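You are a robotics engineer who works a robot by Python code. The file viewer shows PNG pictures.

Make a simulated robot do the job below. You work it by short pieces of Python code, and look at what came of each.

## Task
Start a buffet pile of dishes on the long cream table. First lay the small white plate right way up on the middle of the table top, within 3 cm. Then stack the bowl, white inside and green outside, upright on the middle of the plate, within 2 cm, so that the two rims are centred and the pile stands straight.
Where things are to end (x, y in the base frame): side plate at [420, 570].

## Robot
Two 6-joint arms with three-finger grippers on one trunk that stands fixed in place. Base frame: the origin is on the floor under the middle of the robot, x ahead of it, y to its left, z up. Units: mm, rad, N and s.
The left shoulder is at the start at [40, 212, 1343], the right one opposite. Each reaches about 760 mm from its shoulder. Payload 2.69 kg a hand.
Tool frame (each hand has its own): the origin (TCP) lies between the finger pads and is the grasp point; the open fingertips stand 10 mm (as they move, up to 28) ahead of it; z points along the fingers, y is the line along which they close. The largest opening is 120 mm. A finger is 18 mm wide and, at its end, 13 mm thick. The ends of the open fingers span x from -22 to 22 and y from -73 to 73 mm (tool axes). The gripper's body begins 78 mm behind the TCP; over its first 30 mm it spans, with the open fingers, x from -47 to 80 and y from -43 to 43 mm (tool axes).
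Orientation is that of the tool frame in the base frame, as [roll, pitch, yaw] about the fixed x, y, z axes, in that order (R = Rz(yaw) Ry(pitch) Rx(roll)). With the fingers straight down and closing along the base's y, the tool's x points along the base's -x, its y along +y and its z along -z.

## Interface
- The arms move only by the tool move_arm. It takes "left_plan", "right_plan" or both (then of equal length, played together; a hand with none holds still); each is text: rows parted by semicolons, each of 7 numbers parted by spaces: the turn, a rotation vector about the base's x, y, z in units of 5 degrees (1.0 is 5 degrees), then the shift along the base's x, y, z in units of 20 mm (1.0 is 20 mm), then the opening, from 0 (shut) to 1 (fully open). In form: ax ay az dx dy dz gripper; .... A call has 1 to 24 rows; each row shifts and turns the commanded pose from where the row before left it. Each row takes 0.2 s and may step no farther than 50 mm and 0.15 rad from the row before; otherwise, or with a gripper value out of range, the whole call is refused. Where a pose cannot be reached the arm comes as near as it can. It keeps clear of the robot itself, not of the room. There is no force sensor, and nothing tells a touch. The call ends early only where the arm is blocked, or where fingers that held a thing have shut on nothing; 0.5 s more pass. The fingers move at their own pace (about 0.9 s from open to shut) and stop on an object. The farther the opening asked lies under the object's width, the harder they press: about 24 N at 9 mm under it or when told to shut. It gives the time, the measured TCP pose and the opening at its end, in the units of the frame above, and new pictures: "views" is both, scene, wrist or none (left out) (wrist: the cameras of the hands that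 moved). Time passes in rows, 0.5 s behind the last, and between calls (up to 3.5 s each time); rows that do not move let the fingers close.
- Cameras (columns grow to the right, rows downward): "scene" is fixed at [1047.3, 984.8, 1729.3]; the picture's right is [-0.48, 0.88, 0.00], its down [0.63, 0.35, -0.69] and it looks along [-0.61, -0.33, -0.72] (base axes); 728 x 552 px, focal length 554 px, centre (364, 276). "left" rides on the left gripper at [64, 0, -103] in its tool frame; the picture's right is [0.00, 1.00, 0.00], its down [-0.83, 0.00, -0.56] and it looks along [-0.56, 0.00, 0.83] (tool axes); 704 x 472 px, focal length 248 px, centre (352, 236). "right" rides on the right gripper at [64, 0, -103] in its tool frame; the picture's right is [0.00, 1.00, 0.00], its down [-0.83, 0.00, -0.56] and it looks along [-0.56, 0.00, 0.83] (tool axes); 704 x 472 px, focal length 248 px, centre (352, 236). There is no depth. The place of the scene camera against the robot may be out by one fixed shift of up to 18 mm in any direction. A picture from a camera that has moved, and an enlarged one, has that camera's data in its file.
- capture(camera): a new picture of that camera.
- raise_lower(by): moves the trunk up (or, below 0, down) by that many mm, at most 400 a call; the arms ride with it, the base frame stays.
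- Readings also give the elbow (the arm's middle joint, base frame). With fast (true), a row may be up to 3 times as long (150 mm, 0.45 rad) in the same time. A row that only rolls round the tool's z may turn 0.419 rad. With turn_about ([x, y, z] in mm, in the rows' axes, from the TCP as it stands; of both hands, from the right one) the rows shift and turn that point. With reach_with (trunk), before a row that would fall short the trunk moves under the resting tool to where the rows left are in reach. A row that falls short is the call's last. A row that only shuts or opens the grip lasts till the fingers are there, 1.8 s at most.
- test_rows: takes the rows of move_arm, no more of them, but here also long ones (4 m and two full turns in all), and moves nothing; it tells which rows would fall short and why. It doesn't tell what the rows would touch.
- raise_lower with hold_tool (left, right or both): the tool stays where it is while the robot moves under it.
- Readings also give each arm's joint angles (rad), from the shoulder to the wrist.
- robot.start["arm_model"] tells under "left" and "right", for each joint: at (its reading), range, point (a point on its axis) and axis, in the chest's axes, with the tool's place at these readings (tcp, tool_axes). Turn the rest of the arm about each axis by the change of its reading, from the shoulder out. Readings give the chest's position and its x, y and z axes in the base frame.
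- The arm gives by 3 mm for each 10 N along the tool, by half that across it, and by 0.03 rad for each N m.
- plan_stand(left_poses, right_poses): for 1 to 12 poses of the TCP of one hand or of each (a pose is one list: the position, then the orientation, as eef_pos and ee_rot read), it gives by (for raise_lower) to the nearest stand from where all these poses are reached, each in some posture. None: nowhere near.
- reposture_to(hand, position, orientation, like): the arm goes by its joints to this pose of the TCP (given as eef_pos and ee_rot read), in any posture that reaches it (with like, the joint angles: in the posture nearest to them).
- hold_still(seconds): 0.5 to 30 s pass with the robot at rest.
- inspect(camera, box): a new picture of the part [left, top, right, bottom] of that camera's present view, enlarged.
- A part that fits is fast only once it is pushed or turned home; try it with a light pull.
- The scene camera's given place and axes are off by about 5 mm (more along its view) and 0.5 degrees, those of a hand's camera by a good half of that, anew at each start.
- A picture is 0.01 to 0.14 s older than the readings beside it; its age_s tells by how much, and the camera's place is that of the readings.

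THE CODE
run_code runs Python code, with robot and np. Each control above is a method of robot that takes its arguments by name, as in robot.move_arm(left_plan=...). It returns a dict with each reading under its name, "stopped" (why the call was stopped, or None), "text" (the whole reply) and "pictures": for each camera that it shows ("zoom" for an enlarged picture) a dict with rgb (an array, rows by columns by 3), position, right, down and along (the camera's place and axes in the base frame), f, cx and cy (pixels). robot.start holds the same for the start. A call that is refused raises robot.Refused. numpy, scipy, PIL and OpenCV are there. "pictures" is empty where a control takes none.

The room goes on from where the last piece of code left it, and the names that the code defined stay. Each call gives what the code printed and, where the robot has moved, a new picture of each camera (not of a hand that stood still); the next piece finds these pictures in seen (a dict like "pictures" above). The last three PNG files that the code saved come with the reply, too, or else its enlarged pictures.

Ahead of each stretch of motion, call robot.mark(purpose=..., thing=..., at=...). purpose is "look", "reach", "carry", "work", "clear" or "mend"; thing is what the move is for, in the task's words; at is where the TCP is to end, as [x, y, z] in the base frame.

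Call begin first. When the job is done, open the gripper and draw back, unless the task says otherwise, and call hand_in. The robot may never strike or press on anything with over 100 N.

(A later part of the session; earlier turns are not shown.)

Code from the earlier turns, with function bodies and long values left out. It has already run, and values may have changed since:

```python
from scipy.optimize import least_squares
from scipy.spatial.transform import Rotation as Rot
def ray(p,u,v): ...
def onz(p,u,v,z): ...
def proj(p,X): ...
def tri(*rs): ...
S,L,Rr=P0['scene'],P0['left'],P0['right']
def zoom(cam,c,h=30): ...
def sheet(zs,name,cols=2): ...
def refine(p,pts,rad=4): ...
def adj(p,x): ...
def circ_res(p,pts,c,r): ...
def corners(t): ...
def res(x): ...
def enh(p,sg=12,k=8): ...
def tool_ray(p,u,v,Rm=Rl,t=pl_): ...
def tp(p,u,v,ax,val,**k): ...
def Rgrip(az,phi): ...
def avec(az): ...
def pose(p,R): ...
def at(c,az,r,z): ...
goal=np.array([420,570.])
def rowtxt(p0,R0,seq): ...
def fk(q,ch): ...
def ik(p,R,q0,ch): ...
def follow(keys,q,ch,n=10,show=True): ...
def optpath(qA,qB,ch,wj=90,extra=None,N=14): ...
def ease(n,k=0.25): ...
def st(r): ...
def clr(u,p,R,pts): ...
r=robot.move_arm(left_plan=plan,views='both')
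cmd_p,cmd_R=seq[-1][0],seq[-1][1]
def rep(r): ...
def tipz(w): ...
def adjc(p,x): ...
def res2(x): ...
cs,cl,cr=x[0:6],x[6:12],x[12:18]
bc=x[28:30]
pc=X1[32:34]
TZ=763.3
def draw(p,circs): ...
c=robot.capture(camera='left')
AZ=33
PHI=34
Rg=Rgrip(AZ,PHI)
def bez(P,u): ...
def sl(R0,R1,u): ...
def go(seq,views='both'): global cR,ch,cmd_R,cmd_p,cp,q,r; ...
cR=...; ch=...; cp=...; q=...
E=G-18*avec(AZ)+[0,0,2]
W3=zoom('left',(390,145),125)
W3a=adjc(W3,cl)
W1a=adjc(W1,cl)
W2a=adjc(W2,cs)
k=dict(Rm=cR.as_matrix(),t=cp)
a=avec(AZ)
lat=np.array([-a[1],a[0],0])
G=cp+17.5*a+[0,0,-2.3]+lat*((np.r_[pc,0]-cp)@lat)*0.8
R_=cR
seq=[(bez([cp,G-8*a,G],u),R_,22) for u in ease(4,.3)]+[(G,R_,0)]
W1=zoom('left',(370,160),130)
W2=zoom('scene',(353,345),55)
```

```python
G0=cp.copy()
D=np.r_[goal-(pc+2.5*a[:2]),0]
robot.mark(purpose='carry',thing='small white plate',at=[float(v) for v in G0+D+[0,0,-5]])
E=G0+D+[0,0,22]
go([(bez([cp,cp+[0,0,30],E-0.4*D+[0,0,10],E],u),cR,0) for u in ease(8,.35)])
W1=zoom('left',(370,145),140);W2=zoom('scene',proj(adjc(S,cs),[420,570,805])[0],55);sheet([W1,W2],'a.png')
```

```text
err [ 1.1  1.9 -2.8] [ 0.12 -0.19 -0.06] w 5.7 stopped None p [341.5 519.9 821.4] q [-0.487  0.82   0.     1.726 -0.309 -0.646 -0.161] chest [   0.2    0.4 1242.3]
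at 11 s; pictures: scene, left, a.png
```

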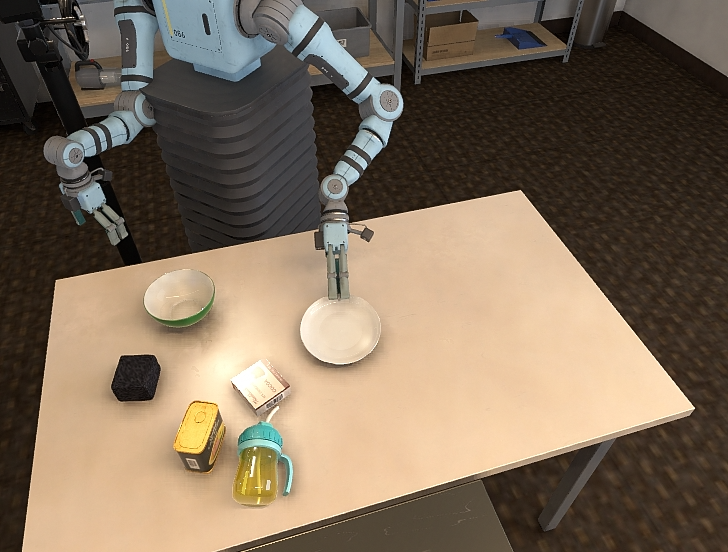

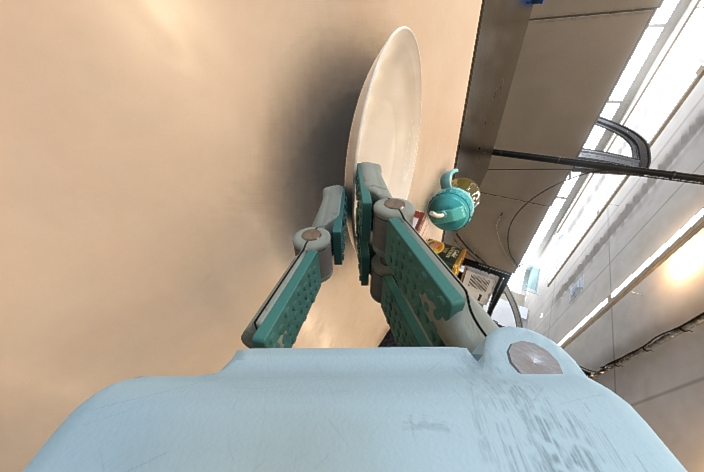

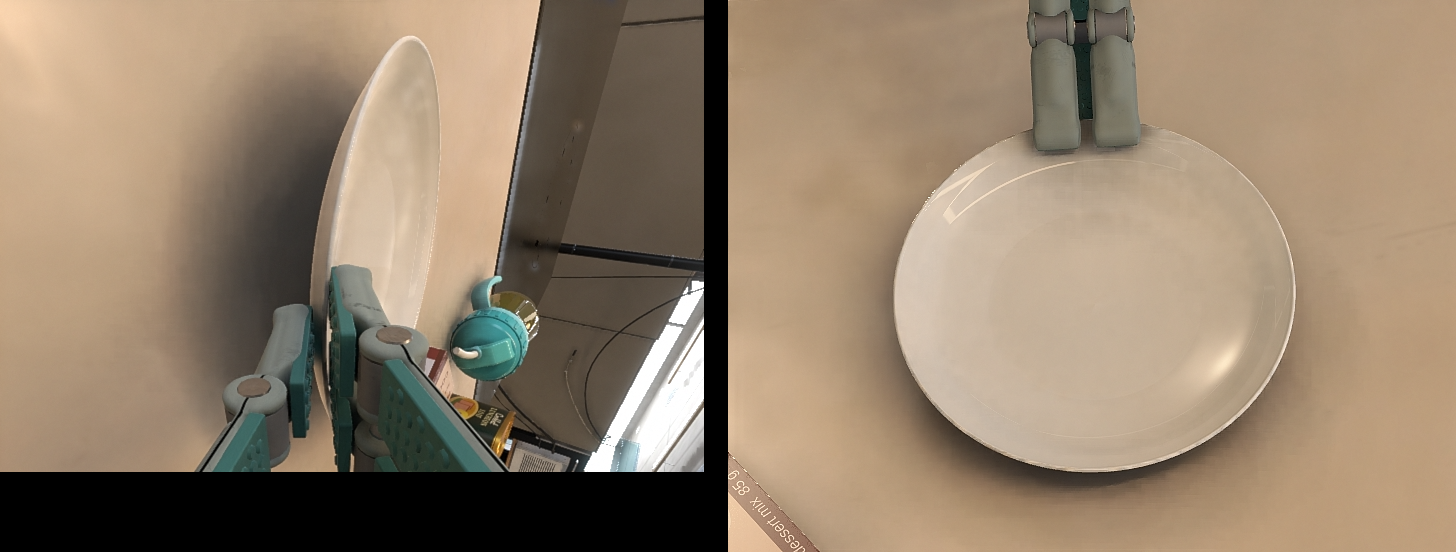

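```python
def circ3(p,pts,c,rad):
    th=np.linspace(0,2*np.pi,1440)
    X=Rot.from_rotvec([c[3],c[4],0]).apply(np.c_[rad*np.cos(th),rad*np.sin(th),0*th])+c[:3]
    uv=proj(p,X);out=[]
    for q_ in np.array(pts,float):
        i=np.argmin(((uv[:-1]-q_)**2).sum(1)); t=uv[i+1]-uv[i]; t/=np.linalg.norm(t)
        d=q_-uv[i]; out.append(d[0]*t[1]-d[1]*t[0])
    return np.array(out)
hl=[(410,36),(428,52),(438,90),(441,150),(437,220),(428,280),(420,320),(390,50),(365,92),(347,145),(336,200),(330,255)]
hs=[(166,292),(175,238),(205,190),(250,152),(298,131),(420,124),(480,148),(530,190),(560,240),(568,290),(556,352),(520,408),(460,453),(370,472),(290,459),(220,415),(180,358)]
f=least_squares(lambda c:np.r_[circ3(adjc(W1,cl),hl,c,85),circ3(adjc(W2,cs),hs,c,85)],[420,570,800,0,0],x_scale=[1,1,1,.01,.01]);print(f.x[:3],np.degrees(f.x[3:]),f.fun.std())
Rt=Rot.from_rotvec([*f.x[3:],0])
print('pitch',np.degrees(Rt.as_rotvec()@lat),'roll',np.degrees(Rt.as_rotvec()@a))
print('far foot',f.x[:3]+Rt.apply(47*a+[0,0,-21]),'near rim',f.x[:3]+Rt.apply(-85*a),'in tool',cR.inv().apply(f.x[:3]+Rt.apply(-85*a)-cp))
```

```text
[421.985 571.641 801.133] [-6.105  7.237] 0.9306772891177306
pitch 9.393967841907036 roll -1.1786518220776516
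far foot [458.277 594.602 772.748] near rim [351.576 526.088 815.006] in tool [-0.256  1.321 13.375]
at 11 s; pictures: none, as the robot has not moved
```

```python
Rs=Rgrip(AZ,29)
E=at(goal,AZ,85,787.5)-Rs.apply([-0.26,1.3,13.4]);print(E)
robot.mark(purpose='carry',thing='small white plate',at=[float(v) for v in E])
go([(cp+(E-cp)*u,sl(cR,Rs,u*1.4),0) for u in ease(6,.4)])
W1=zoom('left',(370,145),140);W2=zoom('scene',proj(adjc(S,cs),[420,570,790])[0],55);sheet([draw(adjc(W1,cl),[(goal,784.1,85)]),draw(adjc(W2,cs),[(goal,784.1,85)])],'a.png')
print('finger back',cR.apply([0,-r['left_width']/2-13,27])+cp)
```

```text
[338.214 517.197 792.859]
err [-1.3 -2.2  1.4] [-0.04 -0.36 -0.16] w 5.0 stopped None p [336.9 515.  794.3] q [-0.438  0.667  0.     1.566 -0.66  -0.506  0.026] chest [   0.     0.1 1242.3]
finger back [350.595 523.714 767.734]
at 12 s; pictures: scene, left, a.png
```

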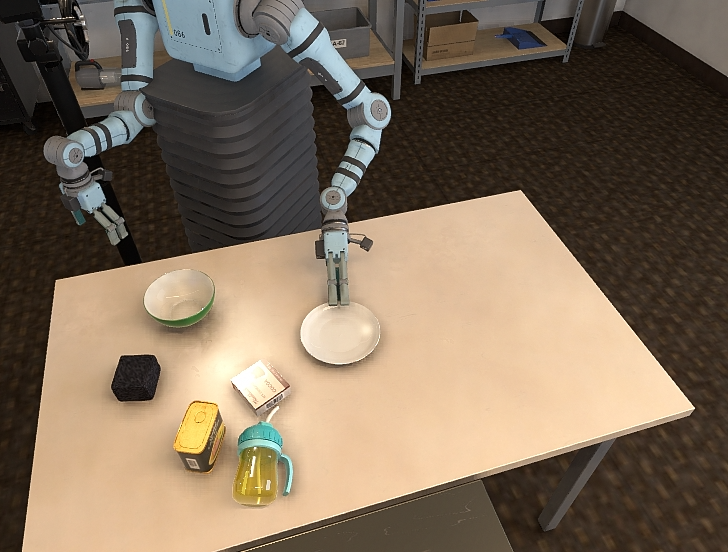

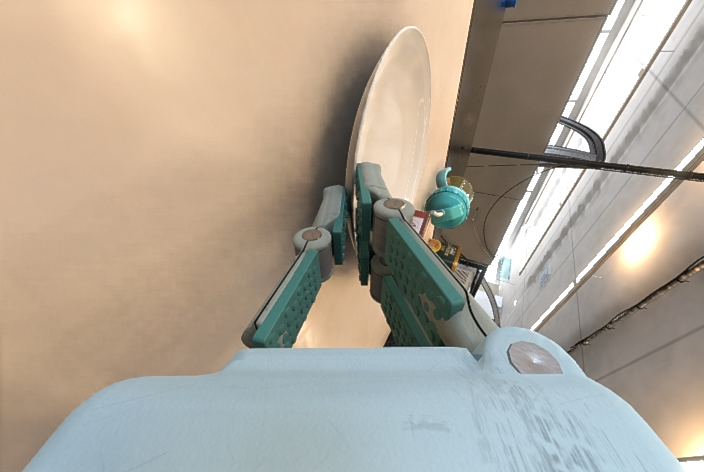

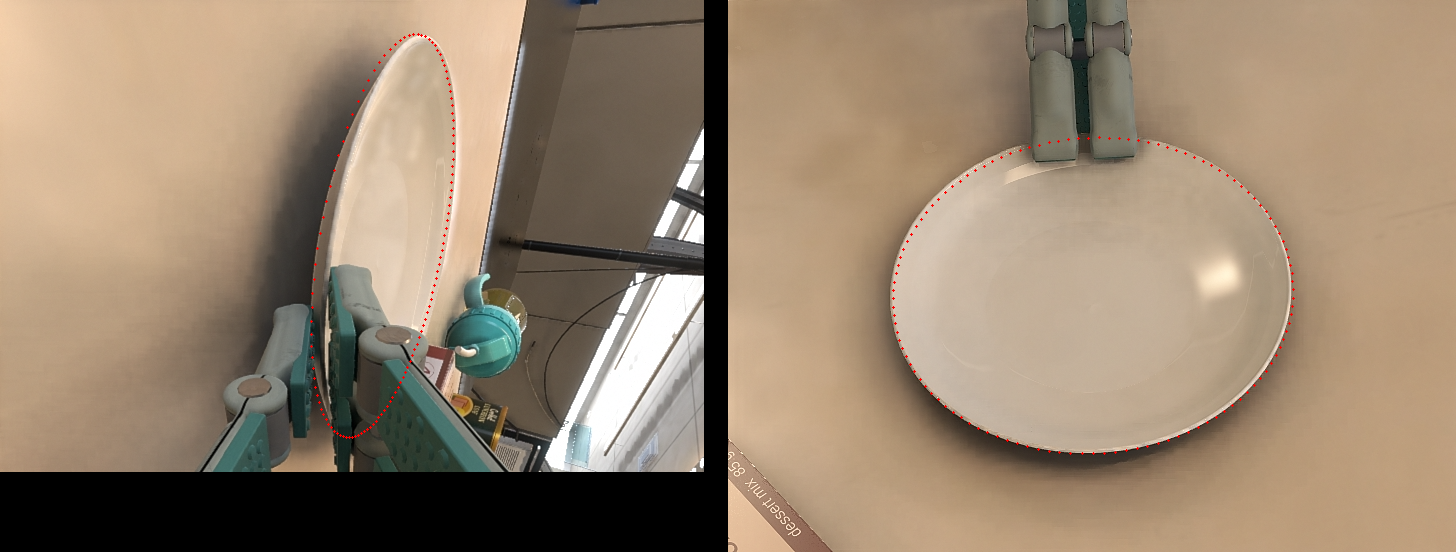

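```python
E=cp-32*a+[0,0,22]
robot.mark(purpose='clear',thing='small white plate',at=[float(v) for v in E])
us=ease(5,.3)
go([(cp,cR,14)]+[(bez([cp,cp-22*a+[0,0,7],E],u),cR,w) for u,w in zip(us,[14,14,14,20,26])])
AB=-20;Rb=Rgrip(AB,75);GB=at(bc,AB,70.9,830);PB=GB-Rb.apply([0,0,55])
print(robot.test_rows(left_plan=rowtxt(cp,cR,[(PB,Rb,45),(GB,Rb,45),(GB+[0,0,55],Rb,0),(at(goal,25,71,885),Rgrip(25,75),0),(at(goal,25,71,835),Rgrip(25,75),0),(at(goal,25,110,940),Rgrip(25,75),45)]))['text'])
W2=zoom('scene',proj(adjc(S,cs),[420,570,790])[0],50);W3=zoom('scene',(180,297),50)
sheet([draw(adjc(W2,cs),[(goal,784.1,85)]),draw(adjc(W3,cs),[(bc,833,74.3)])],'a.png')
```

```text
err [-0.5  0.  -0.6] [-0.14  0.32 -0.  ] w 26.2 stopped None p [309.6 497.6 815.7] q [-0.593  0.726  0.     1.768 -0.649 -0.637  0.075] chest [  -0.2   -0.1 1242.3]
left hand would fall short: row 6 (row 6: the arm can't take that pose from this posture; short by 34.0 mm and 0.0 rad; the last pose is in reach with the trunk moved by 50.0 mm; with reach_with the robot looks for a place from which the rows are in reach)
at 14 s; pictures: scene, left, a.png
```

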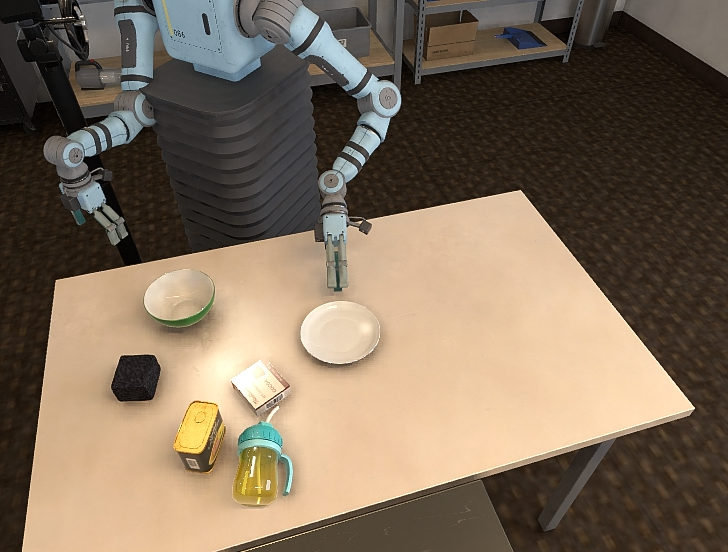

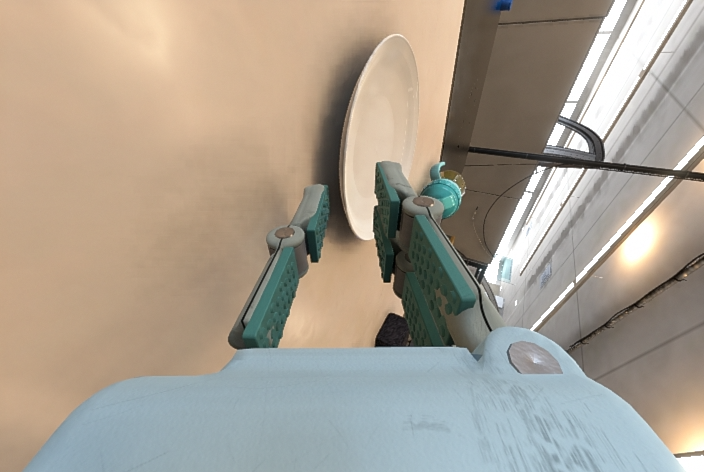

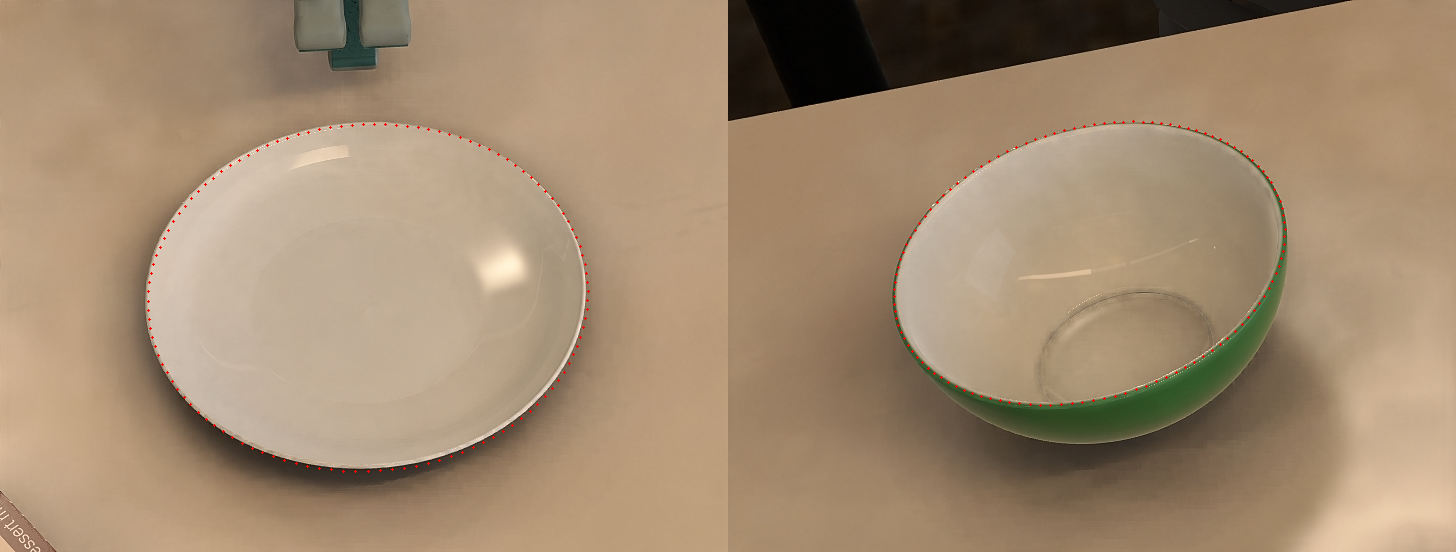

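```python
PLs=W2;PLl=zoom('left',(380,138),115)
us=ease(13,.25)
seq=[(bez([cp,cp+0.25*(PB-cp)+[0,0,30],PB-0.15*(PB-cp)+[0,0,22],PB],u),sl(cR,Rb,u),26+19*min(1,2*u)) for u in us]
def fingerpts(p,R,w):
    return R.apply(np.array([[x_*(1 if sg>0 else .41),sg*(w/2+t),tipz(w)-dz] for x_ in(-22,0,22) for sg in(-1,1) for t in(0,13) for dz in(0,25,50)]))+p
for p,R,w in seq:
    W=fingerpts(p,R,w);print(p.round(),'bowl',np.hypot(np.linalg.norm(W[:,:2]-bc,axis=1)-74,W[:,2]-833).min().round(),'plate',np.hypot(np.linalg.norm(W[:,:2]-goal,axis=1)-85,W[:,2]-784).min().round())
robot.mark(purpose='reach',thing='bowl',at=[float(v) for v in GB])
go(seq)
W3=zoom('scene',(180,290),55);W1=zoom('left',(420,190),170)
sheet([draw(adjc(W1,cl),[(bc,833,74.3)]),draw(adjc(W3,cs),[(bc,833,74.3)]),draw(adjc(PLl,cl),[(goal,784.1,85)])],'a.png')
```

```text
[311. 495. 818.] bowl 242.0 plate 30.0
[317. 486. 824.] bowl 229.0 plate 33.0
[327. 468. 835.] bowl 206.0 plate 42.0
[342. 443. 847.] bowl 174.0 plate 59.0
[359. 415. 858.] bowl 139.0 plate 80.0
[376. 386. 867.] bowl 105.0 plate 104.0
[394. 357. 875.] bowl 74.0 plate 129.0
[410. 329. 881.] bowl 51.0 plate 154.0
[425. 305. 884.] bowl 37.0 plate 177.0
[438. 283. 886.] bowl 34.0 plate 196.0
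[445. 270. 885.] bowl 33.0 plate 208.0
[449. 264. 884.] bowl 32.0 plate 213.0
[450. 263. 883.] bowl 31.0 plate 214.0
err [ 0.7  1.3 -0.5] [0.06 0.17 0.02] w 45.7 stopped None p [450.8 263.9 882.6] q [ 0.417  0.251  0.     1.709  0.351 -1.874 -1.847] chest [  -0.1   -0.1 1242.3]
at 17 s; pictures: scene, left, a.png
```

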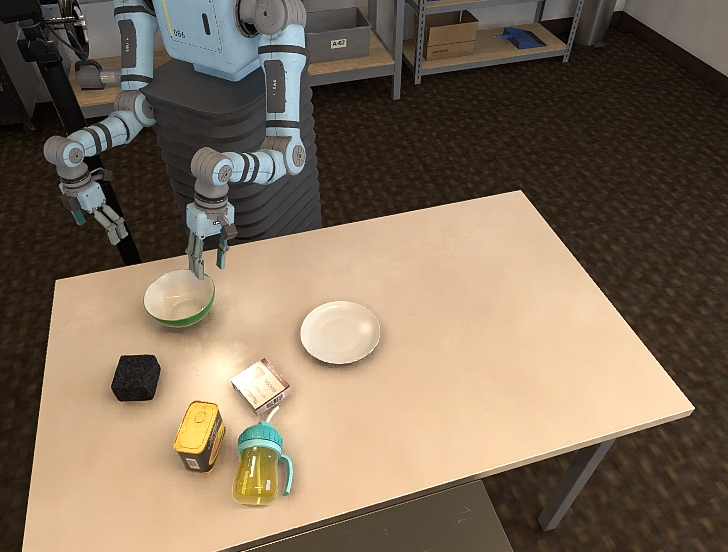

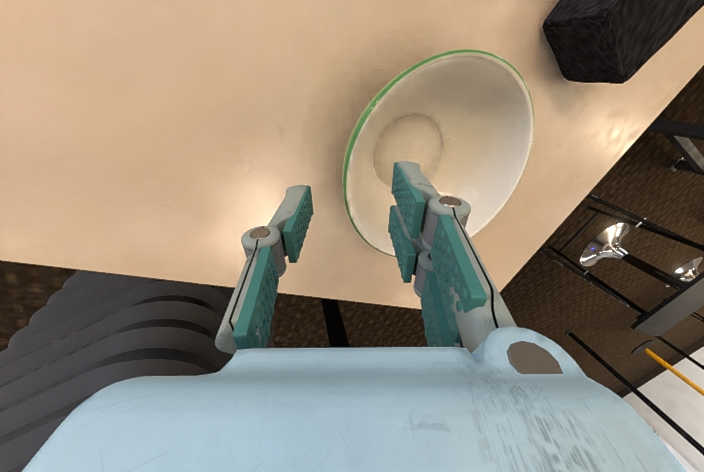

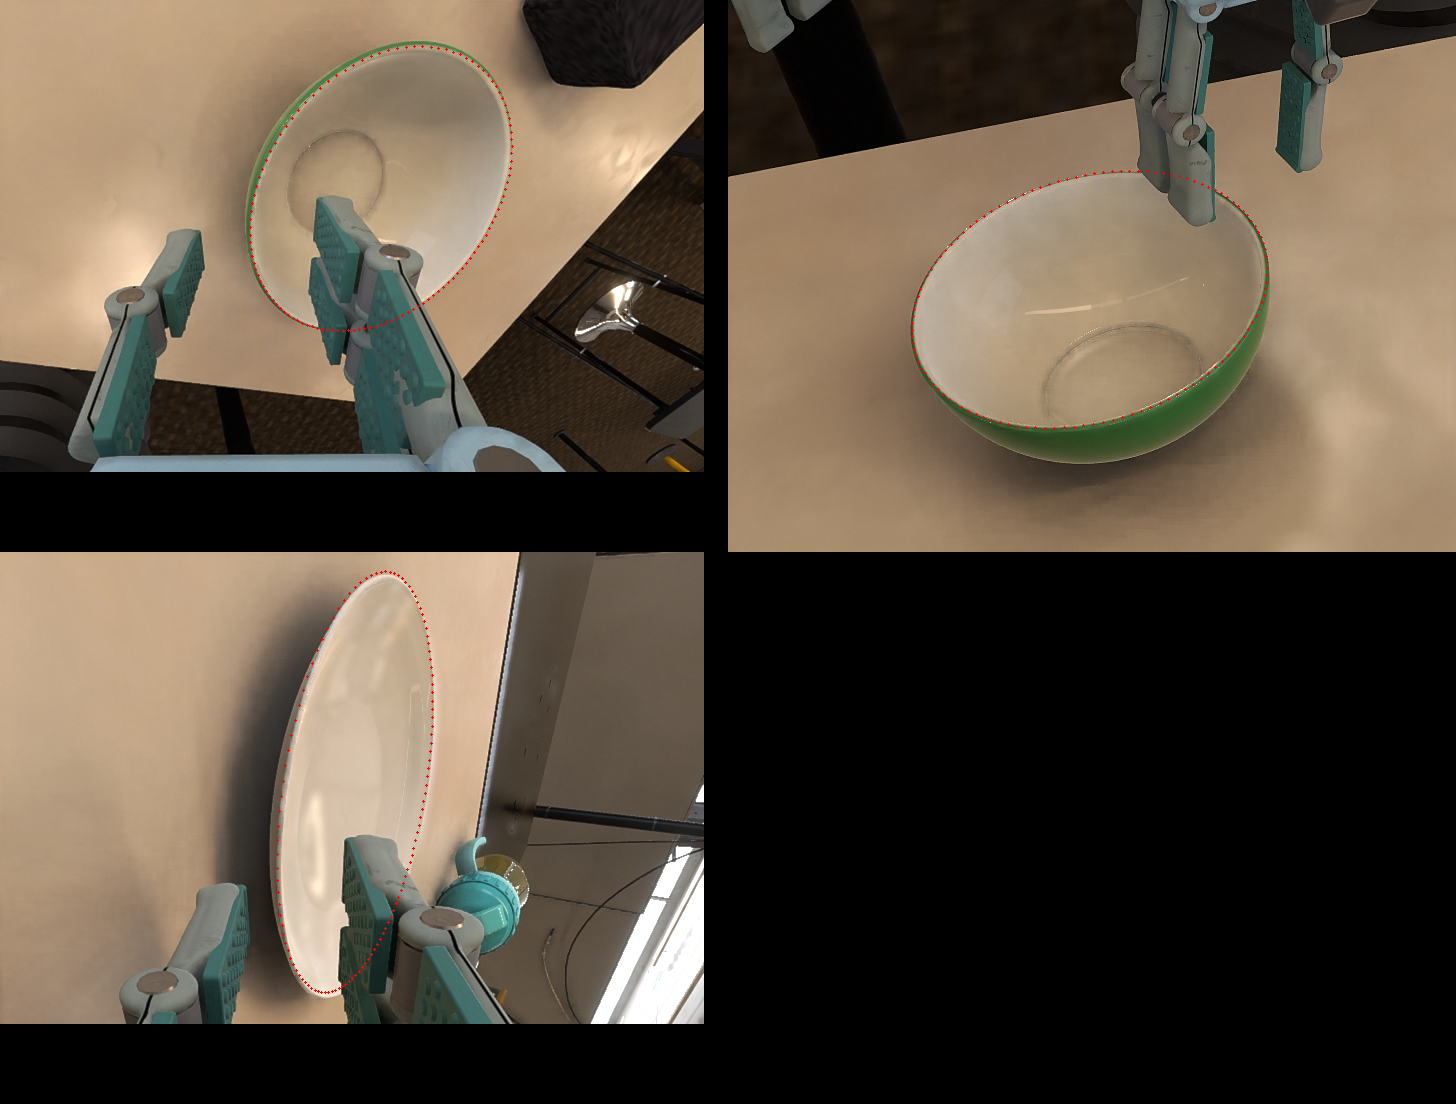

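```python
GB2=GB+Rb.apply([1.2,-0.6,0])
robot.mark(purpose='reach',thing='bowl',at=[float(v) for v in GB2])
go([(cp+(GB2-cp)*u,Rb,w) for u,w in zip(ease(6,.35),[45,45,45,40,34,28])]+[(GB2,Rb,0)])
W3=zoom('scene',(180,290),55);W1=zoom('left',(440,170),170)
sheet([draw(adjc(W1,cl),[(bc,833,74.3)]),draw(adjc(W3,cs),[(bc,833,74.3)])],'a.png')
for az in(25,40,55):
    Rq=Rgrip(az,75)
    print(az,robot.test_rows(left_plan=rowtxt(cp,cR,[(cp+[0,0,45],Rb,0),(at(goal,az,71,875),Rq,0),(at(goal,az,71,835),Rq,0),(at(goal,az,85,888),Rq,30),(at(goal,az,150,905),Rgrip(az,70),45)]))['text'])
    follow([(at(goal,az,71,875),Rq),(at(goal,az,71,835),Rq),(at(goal,az,85,888),Rq),(at(goal,az,150,905),Rgrip(az,70))],q,ch)
```

```text
err [ 0.1 -2.2  0.6] [ 0.36 -0.36  0.13] w 14.4 stopped None p [463.5 256.9 830.4] q [ 0.391  0.194  0.     1.529  0.276 -1.67  -1.906] chest [   0.    -0.4 1242.3]
25 left hand would fall short: row 5 (row 5: the arm can't take that pose from this posture; short by 50.0 mm and 0.052 rad; the last pose is in reach with the trunk moved by 100.0 mm; with reach_with the robot looks for a place from which the rows are in reach)
  err 0 [ 0.01  1.1   1.48  1.   -1.29 -1.2 ] travel 0.90 elbow [  68.  472. 1109.] wrist [ 304.  516. 1088.]
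  err 0 [ 0.04  0.98  1.37  0.91 -1.25 -1.28] travel 0.12 elbow [  74.  455. 1080.] wrist [ 304.  516. 1048.]
  err 0 [-0.12  1.22  1.58  1.1  -1.22 -1.1 ] travel 0.24 elbow [  55.  486. 1139.] wrist [ 291.  510. 1101.]
  err 37 [-0.56  1.57  1.88  1.06 -0.94 -0.58] travel 0.54 elbow [  63.  504. 1228.] wrist [ 263.  458. 1102.]
40 left hand would fall short: row 5 (row 5: the arm can't take that pose from this posture; short by 20.0 mm and 0.017 rad; the last pose is in reach with the trunk moved by 50.0 mm; with reach_with the robot looks for a place from which the rows are in reach)
  err 0 [ 0.1   0.99  1.53  0.82 -1.44 -0.9 ] travel 1.00 elbow [  84.  456. 1085.] wrist [ 322.  488. 1088.]
  err 0 [ 0.11  0.89  1.42  0.74 -1.37 -0.97] travel 0.10 elbow [  87.  439. 1062.] wrist [ 322.  488. 1048.]
  err 0 [ 0.02  1.06  1.63  0.89 -1.43 -0.81] travel 0.21 elbow [  71.  468. 1101.] wrist [ 311.  479. 1101.]
  err 7 [-0.55  1.57  2.04  0.91 -1.03 -0.13] travel 0.68 elbow [  63.  504. 1228.] wrist [ 255.  421. 1110.]
55 every row is in reach
  err 0 [ 0.23  0.86  1.51  0.64 -1.59 -0.68] travel 1.23 elbow [ 110.  433. 1062.] wrist [ 347.  465. 1088.]
  err 0 [ 0.21  0.78  1.4   0.57 -1.49 -0.73] travel 0.10 elbow [ 111.  418. 1045.] wrist [ 347.  465. 1048.]
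  err 0 [ 0.19  0.9   1.61  0.68 -1.64 -0.61] travel 0.21 elbow [ 101.  440. 1068.] wrist [ 339.  454. 1101.]
  err 0 [-0.03  0.96  2.02  0.65 -1.71 -0.3 ] travel 0.41 elbow [  63.  451. 1073.] wrist [ 291.  385. 1112.]
at 20 s; pictures: scene, left, a.png
```

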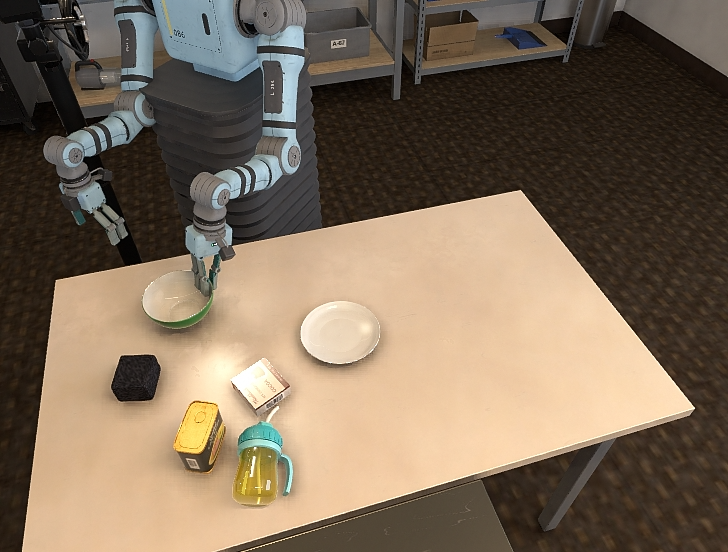

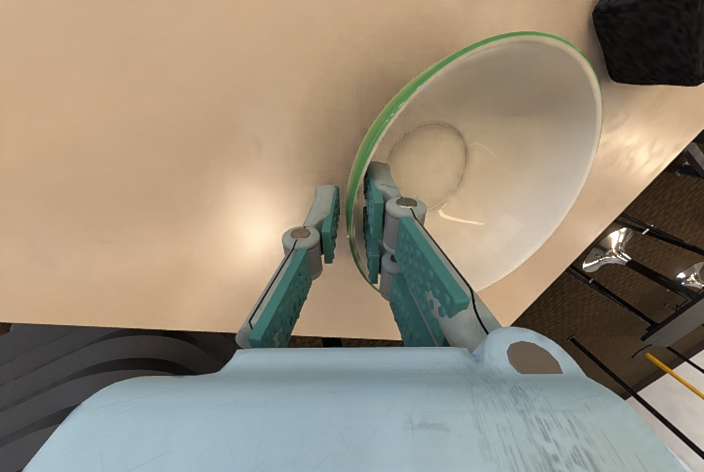

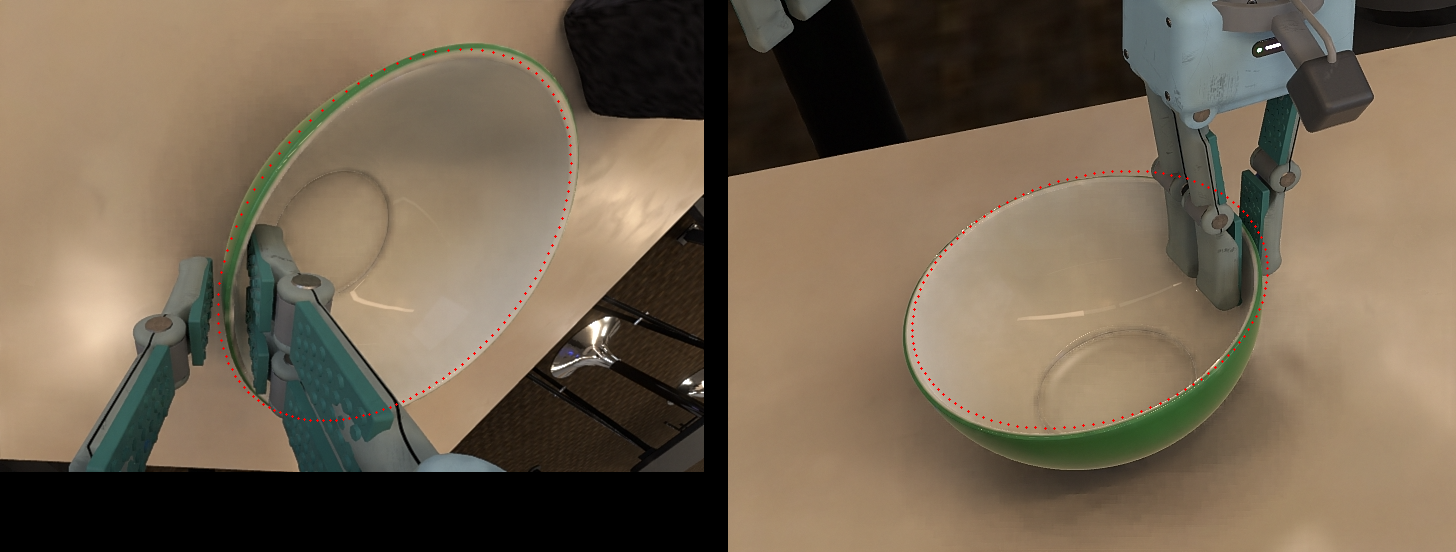

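```python
AG=45
robot.mark(purpose='carry',thing='bowl',at=[float(v) for v in at(goal,AG,75,836)])
GBp,GBR=cp.copy(),cR
E=cp+[-8,20,45]
go([(bez([cp,cp+[0,0,35],E],u),cR,0) for u in ease(5,.35)])
W3=zoom('scene',(180,280),55);W1=zoom('left',(440,170),170)
sheet([W1,W3],'a.png')
```

```text
err [0.2 2.3 0.2] [0.11 0.63 0.12] w 14.0 stopped None p [455.7 279.2 875.6] q [ 0.422  0.283  0.     1.662  0.37  -1.833 -1.859] chest [  -0.4    0.4 1242.2]
at 21 s; pictures: scene, left, a.png
```

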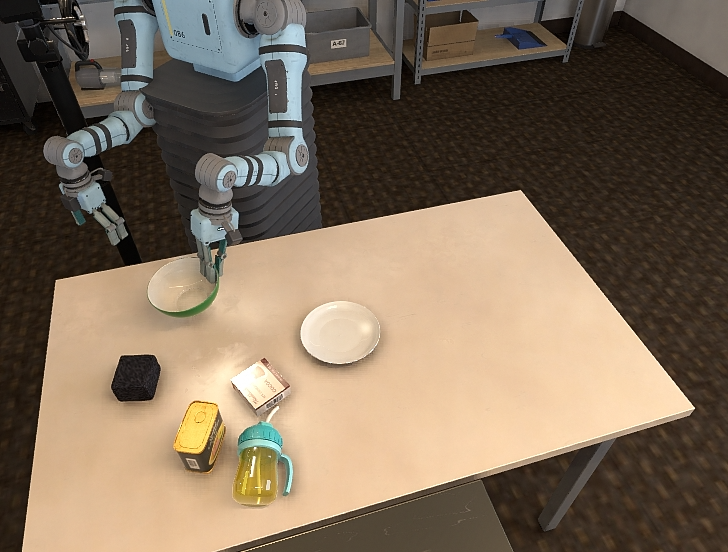

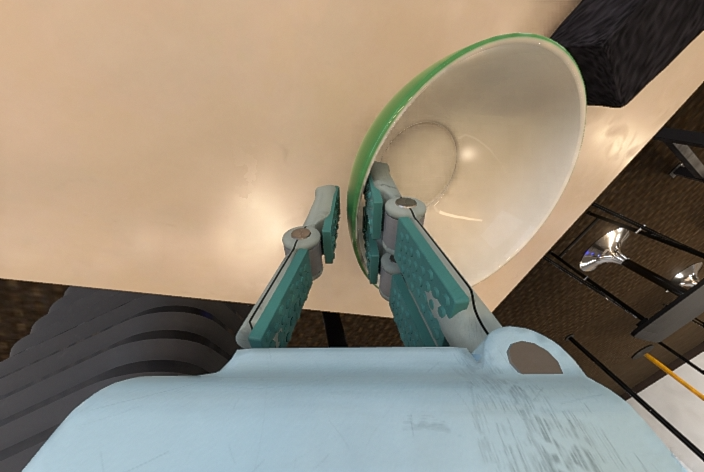

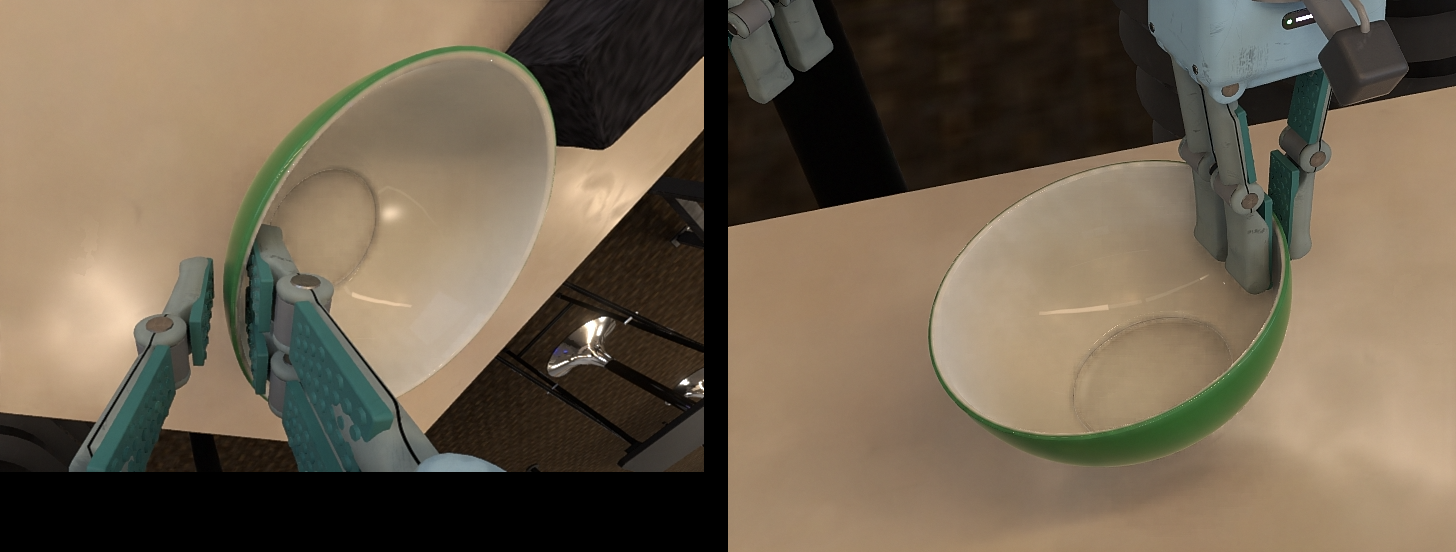

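```python
hl=[(460,47),(500,53),(535,80),(553,120),(555,165),(543,225),(515,285),(475,340),(430,380),(405,395),(410,59),(360,87),(310,136),(275,190),(250,250),(238,310),(243,362)]
hs=[(201,332),(212,290),(245,240),(295,197),(350,172),(410,160),(455,162),(554,250),(548,300),(515,355),(465,398),(405,425),(335,438),(270,427),(222,392)]
f=least_squares(lambda c:np.r_[circ3(adjc(W1,cl),hl,c,74.3),circ3(adjc(W3,cs),hs,c,74.3)],[525,252,870,0,0],x_scale=[1,1,1,.01,.01]);print(f.x[:3],np.degrees(f.x[3:]),f.fun.std())
Rt=Rot.from_rotvec([*f.x[3:],0]);ab=avec(AB);lb=np.array([-ab[1],ab[0],0])
print('pitch',np.degrees(Rt.as_rotvec()@lb),'roll',np.degrees(Rt.as_rotvec()@ab),'lowest foot',f.x[:3]+Rt.apply(35*ab+[0,0,-70]))
ct=cR.inv().apply(f.x[:3]-cp);print(ct)
PC=np.array([419.3,569.0])
for AG in(35,45,55):
    Re=Rot.from_euler('z',AG-AB,degrees=True)*Rt.inv()*cR
    Ee=np.r_[PC,833+5.5]-Re.apply(ct);print(AG,Ee,Re.as_matrix()[:,2])
    print(robot.test_rows(left_plan=rowtxt(cp,cR,[(Ee+[0,0,42],Re,0),(Ee,Re,0),(Ee+[0,0,52]-8*avec(AG),Re,30),(Ee+[0,0,70]-70*avec(AG),Rgrip(AG,65),30)]))['text'])
    follow([(Ee+[0,0,42],Re),(Ee,Re),(Ee+[0,0,52]-8*avec(AG),Re),(Ee+[0,0,70]-70*avec(AG),Rgrip(AG,65))],q,ch)
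```

```text
[528.068 254.563 874.192] [1.327 6.067] 1.91638571686887
pitch 6.154880486760178 roll -0.828356538591425 lowest foot [553.36  244.254 800.851]
[ 1.266 73.615 20.62 ]
35 [357.826 524.05  831.682] [ 0.278  0.22  -0.935]
left hand would fall short: row 4 (row 4: the arm can't take that pose from this posture; short by 34.0 mm and 0.035 rad; the last pose is in reach with the trunk moved by 50.0 mm; with reach_with the robot looks for a place from which the rows are in reach)
  err 0 [-0.07  1.07  1.66  0.81 -1.28 -0.84] travel 1.02 elbow [  57.  469. 1100.] wrist [ 297.  476. 1080.]
  err 0 [-0.04  0.94  1.55  0.71 -1.23 -0.93] travel 0.13 elbow [  60.  448. 1068.] wrist [ 297.  476. 1038.]
  err 0 [-0.13  1.14  1.72  0.85 -1.26 -0.77] travel 0.20 elbow [  51.  478. 1117.] wrist [ 290.  471. 1090.]
  err 17 [-0.63  1.57  2.06  0.73 -0.98 -0.09] travel 0.68 elbow [  62.  505. 1226.] wrist [ 243.  417. 1095.]
45 [366.566 514.058 831.682] [ 0.236  0.265 -0.935]
every row is in reach
  err 0 [ 0.04  0.95  1.66  0.67 -1.44 -0.71] travel 1.15 elbow [  74.  451. 1073.] wrist [ 315.  456. 1080.]
  err 0 [ 0.04  0.84  1.55  0.57 -1.36 -0.77] travel 0.11 elbow [  76.  431. 1049.] wrist [ 315.  456. 1038.]
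  err 0 [ 0.01  0.99  1.72  0.7  -1.46 -0.65] travel 0.17 elbow [  69.  458. 1082.] wrist [ 309.  450. 1090.]
  err 0 [-0.35  1.27  2.1   0.7  -1.31 -0.18] travel 0.47 elbow [  35.  492. 1150.] wrist [ 251.  399. 1101.]
55 [376.908 505.735 831.682] [ 0.186  0.302 -0.935]
every row is in reach
  err 0 [ 0.16  0.83  1.63  0.53 -1.58 -0.6 ] travel 1.26 elbow [  97.  429. 1052.] wrist [ 336.  439. 1080.]
  err 0 [ 0.14  0.75  1.52  0.44 -1.47 -0.65] travel 0.11 elbow [  97.  412. 1034.] wrist [ 336.  439. 1038.]
  err 0 [ 0.14  0.86  1.69  0.55 -1.62 -0.56] travel 0.17 elbow [  93.  434. 1056.] wrist [ 331.  433. 1090.]
  err 0 [-0.05  0.9   2.06  0.51 -1.7  -0.3 ] travel 0.37 elbow [  57.  441. 1059.] wrist [ 283.  372. 1101.]
at 21 s; pictures: scene
```

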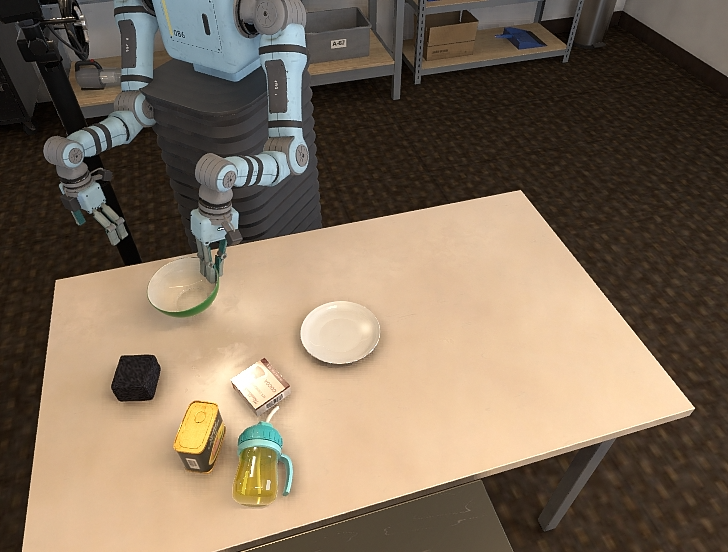

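```python
AG=50;Re=Rot.from_euler('z',AG-AB,degrees=True)*Rt.inv()*cR
C0=f.x[:3].copy();C1=np.r_[PC,838.5+17]
robot.mark(purpose='carry',thing='bowl',at=[float(v) for v in np.r_[PC,838.5]-Re.apply(ct)])
seq=[]
for u in ease(14,.3):
    C=bez([C0,np.r_[(C0+0.35*(C1-C0))[:2]+[-10,0],890],np.r_[(C0+0.92*(C1-C0))[:2],900],C1],u);R=sl(cR,Re,u)
    seq.append((C-R.apply(ct),R,0));print(np.linalg.norm(C[:2]-PC).round(),(C[2]-70).round(),end=' | ')
go(seq)
W3=zoom('scene',proj(adjc(S,cs),[*PC,825])[0],58);W1=zoom('left',(440,170),170)
sheet([draw(adjc(W1,cl),[(PC,784.1,85),(PC,C1[2],74.3)]),draw(adjc(W3,cs),[(PC,784.1,85),(PC,C1[2],74.3)])],'a.png')
```

```text
328.0 805.0 | 315.0 806.0 | 291.0 809.0 | 257.0 812.0 | 215.0 815.0 | 172.0 817.0 | 131.0 817.0 | 93.0 816.0 | 60.0 812.0 | 32.0 806.0 | 14.0 798.0 | 5.0 792.0 | 1.0 787.0 | 0.0 786.0 | err [-1.4  1.  -1.1] [ 0.21 -0.32 -0.24] w 14.0 stopped None p [370.2 510.7 847.6] q [ 0.075  0.843  0.     1.6    0.548 -1.447 -0.674] chest [  -0.6    0.8 1242.2]
at 24 s; pictures: scene, left, a.png
```

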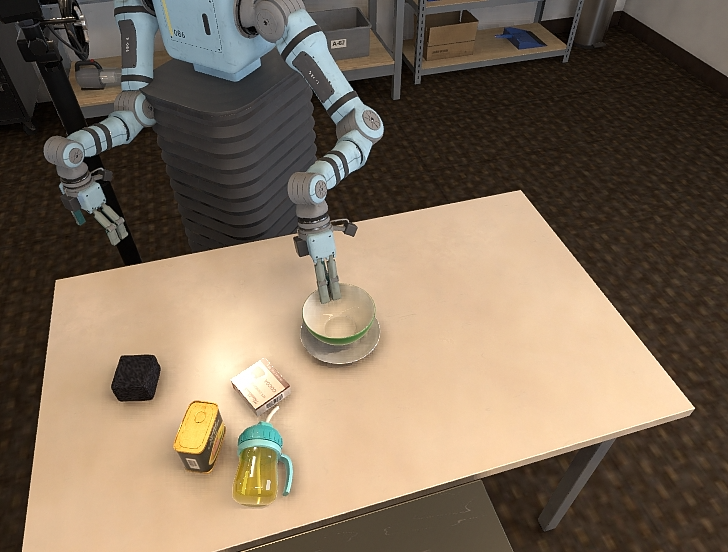

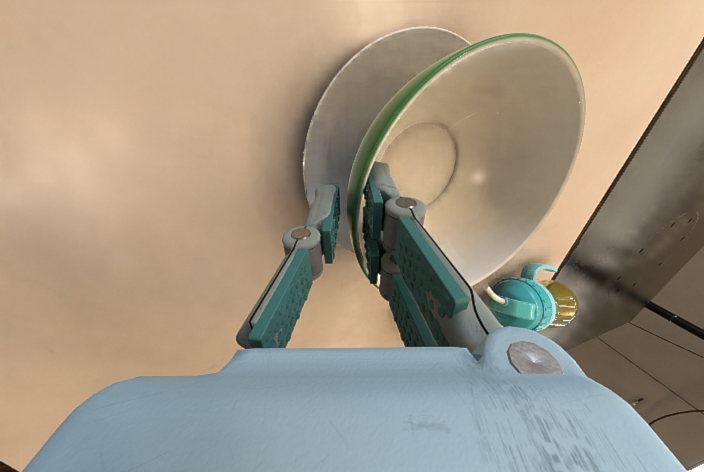

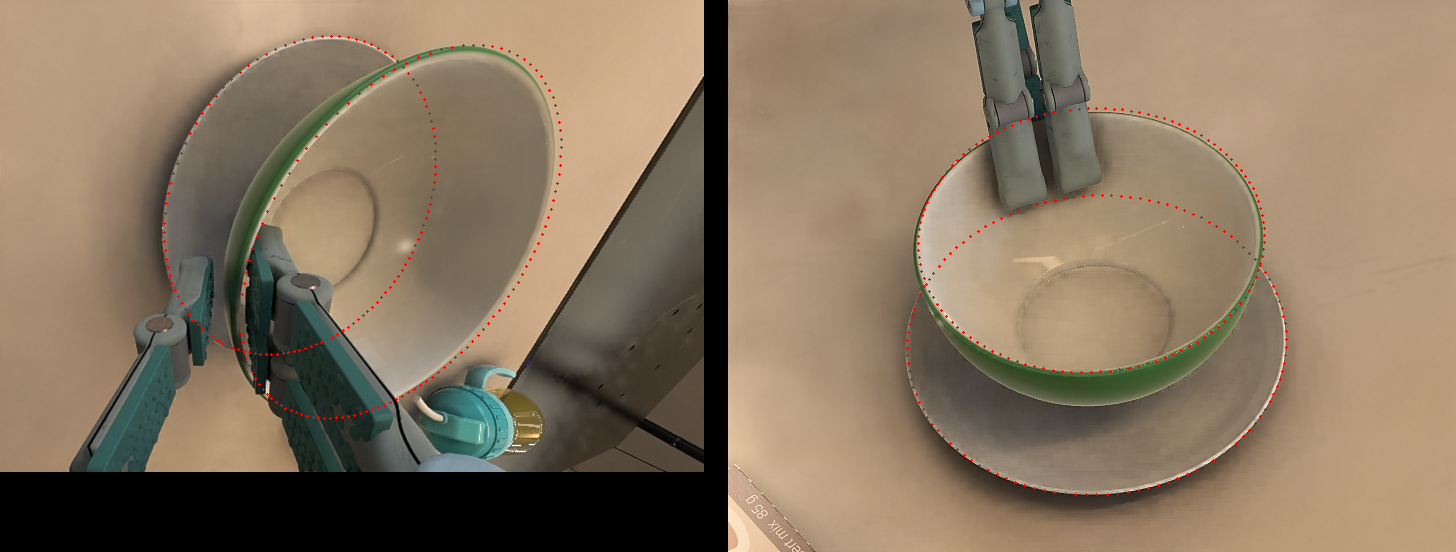

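```python
Wprev=W1
E=cp+[0.2,1.0,-16.5]
robot.mark(purpose='carry',thing='bowl',at=[float(v) for v in E])
go([(cp+(E-cp)*u,cR,0) for u in (0.2,0.55,0.8,0.93,1)])
W3=zoom('scene',proj(adjc(S,cs),[*PC,815])[0],55);W1=zoom('left',(440,170),170)
dd={'rgb':np.clip(3*np.abs(W1['rgb'].astype(int)-Wprev['rgb']),0,255).astype(np.uint8)}
sheet([draw(adjc(W1,cl),[(PC,784.1,85),(PC,838.5,74.3)]),draw(adjc(W3,cs),[(PC,784.1,85),(PC,838.5,74.3)]),dd],'a.png')
```

```text
err [ 1.  -2.   2.5] [ 0.27 -0.3  -0.06] w 14.0 stopped None p [371.4 509.7 833.6] q [ 0.073  0.808  0.     1.56   0.51  -1.405 -0.693] chest [  -0.3    0.5 1242.4]
at 26 s; pictures: scene, left, a.png
```

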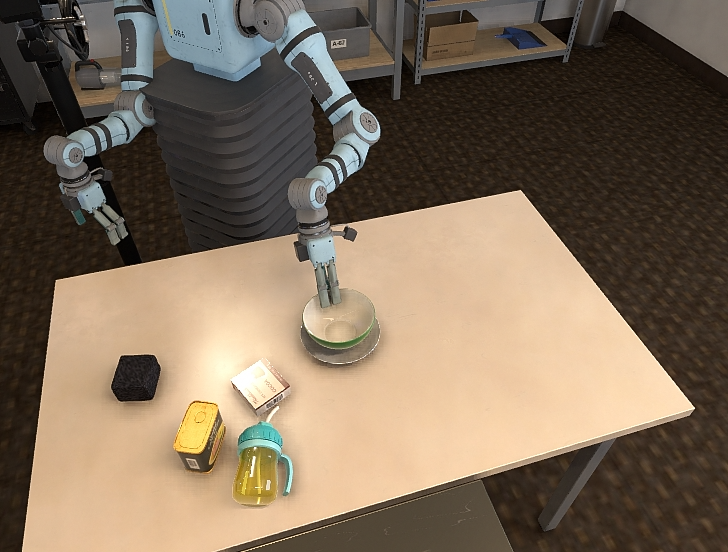

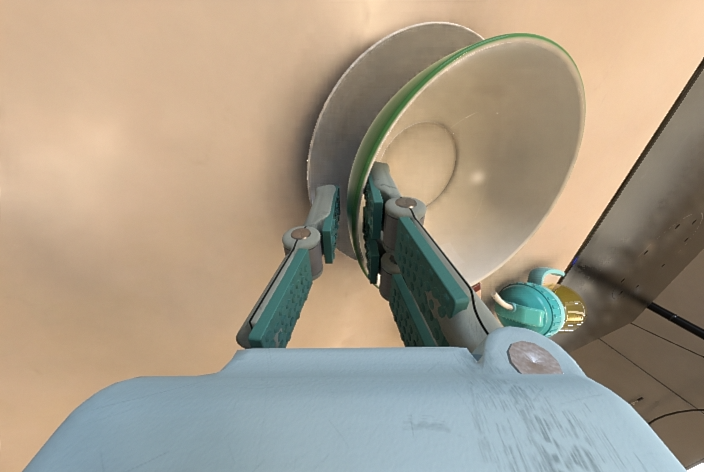

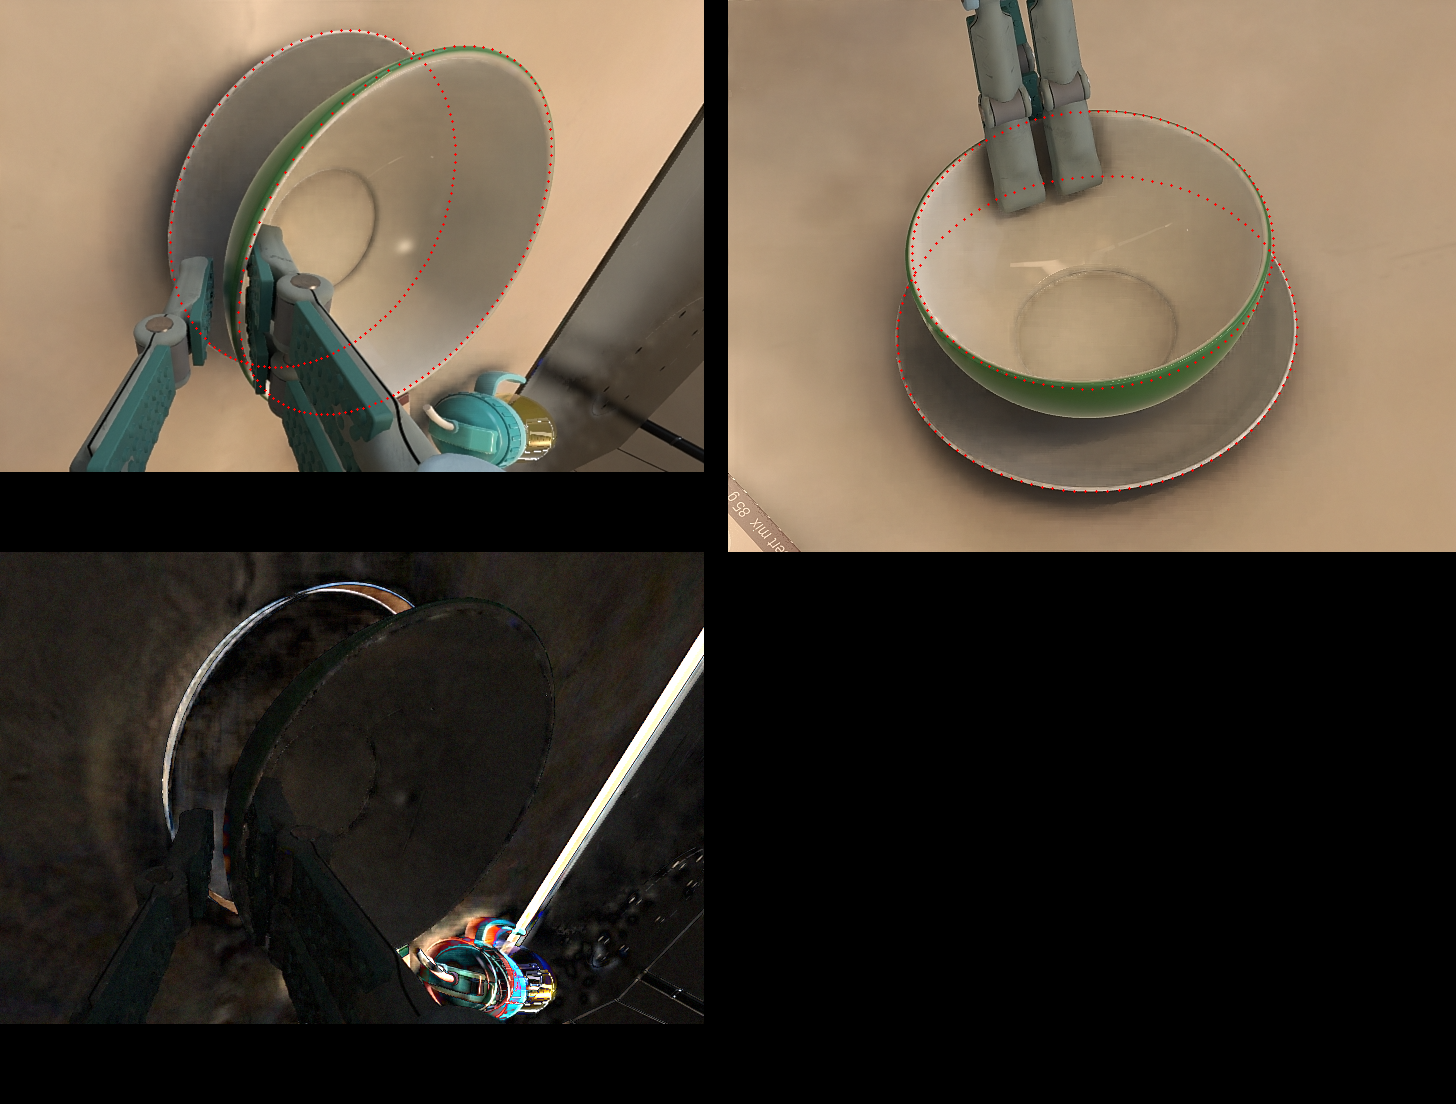

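```python
Wprev=W1
E=cp+[0.3,0.8,-3.2]
robot.mark(purpose='carry',thing='bowl',at=[float(v) for v in E])
go([(cp+(E-cp)*u,cR,0) for u in (0.6,1)],views='none')
W3=zoom('scene',proj(adjc(S,cs),[*PC,815])[0],55);W1=zoom('left',(440,170),170)
dd={'rgb':np.clip(3*np.abs(W1['rgb'].astype(int)-Wprev['rgb']),0,255).astype(np.uint8)}
sheet([dd,draw(adjc(W3,cs),[(PC,784.1,85),(PC,838.5,74.3)])],'a.png')
```

```text
err [-0.3 -1.1  2.9] [ 0.18 -0.15  0.11] w 14.0 stopped None p [371.4 509.4 833.3] q [ 0.073  0.805  0.     1.557  0.504 -1.403 -0.695] chest [  -0.5   -1.4 1242.3]
at 26 s; pictures: scene, a.png
```

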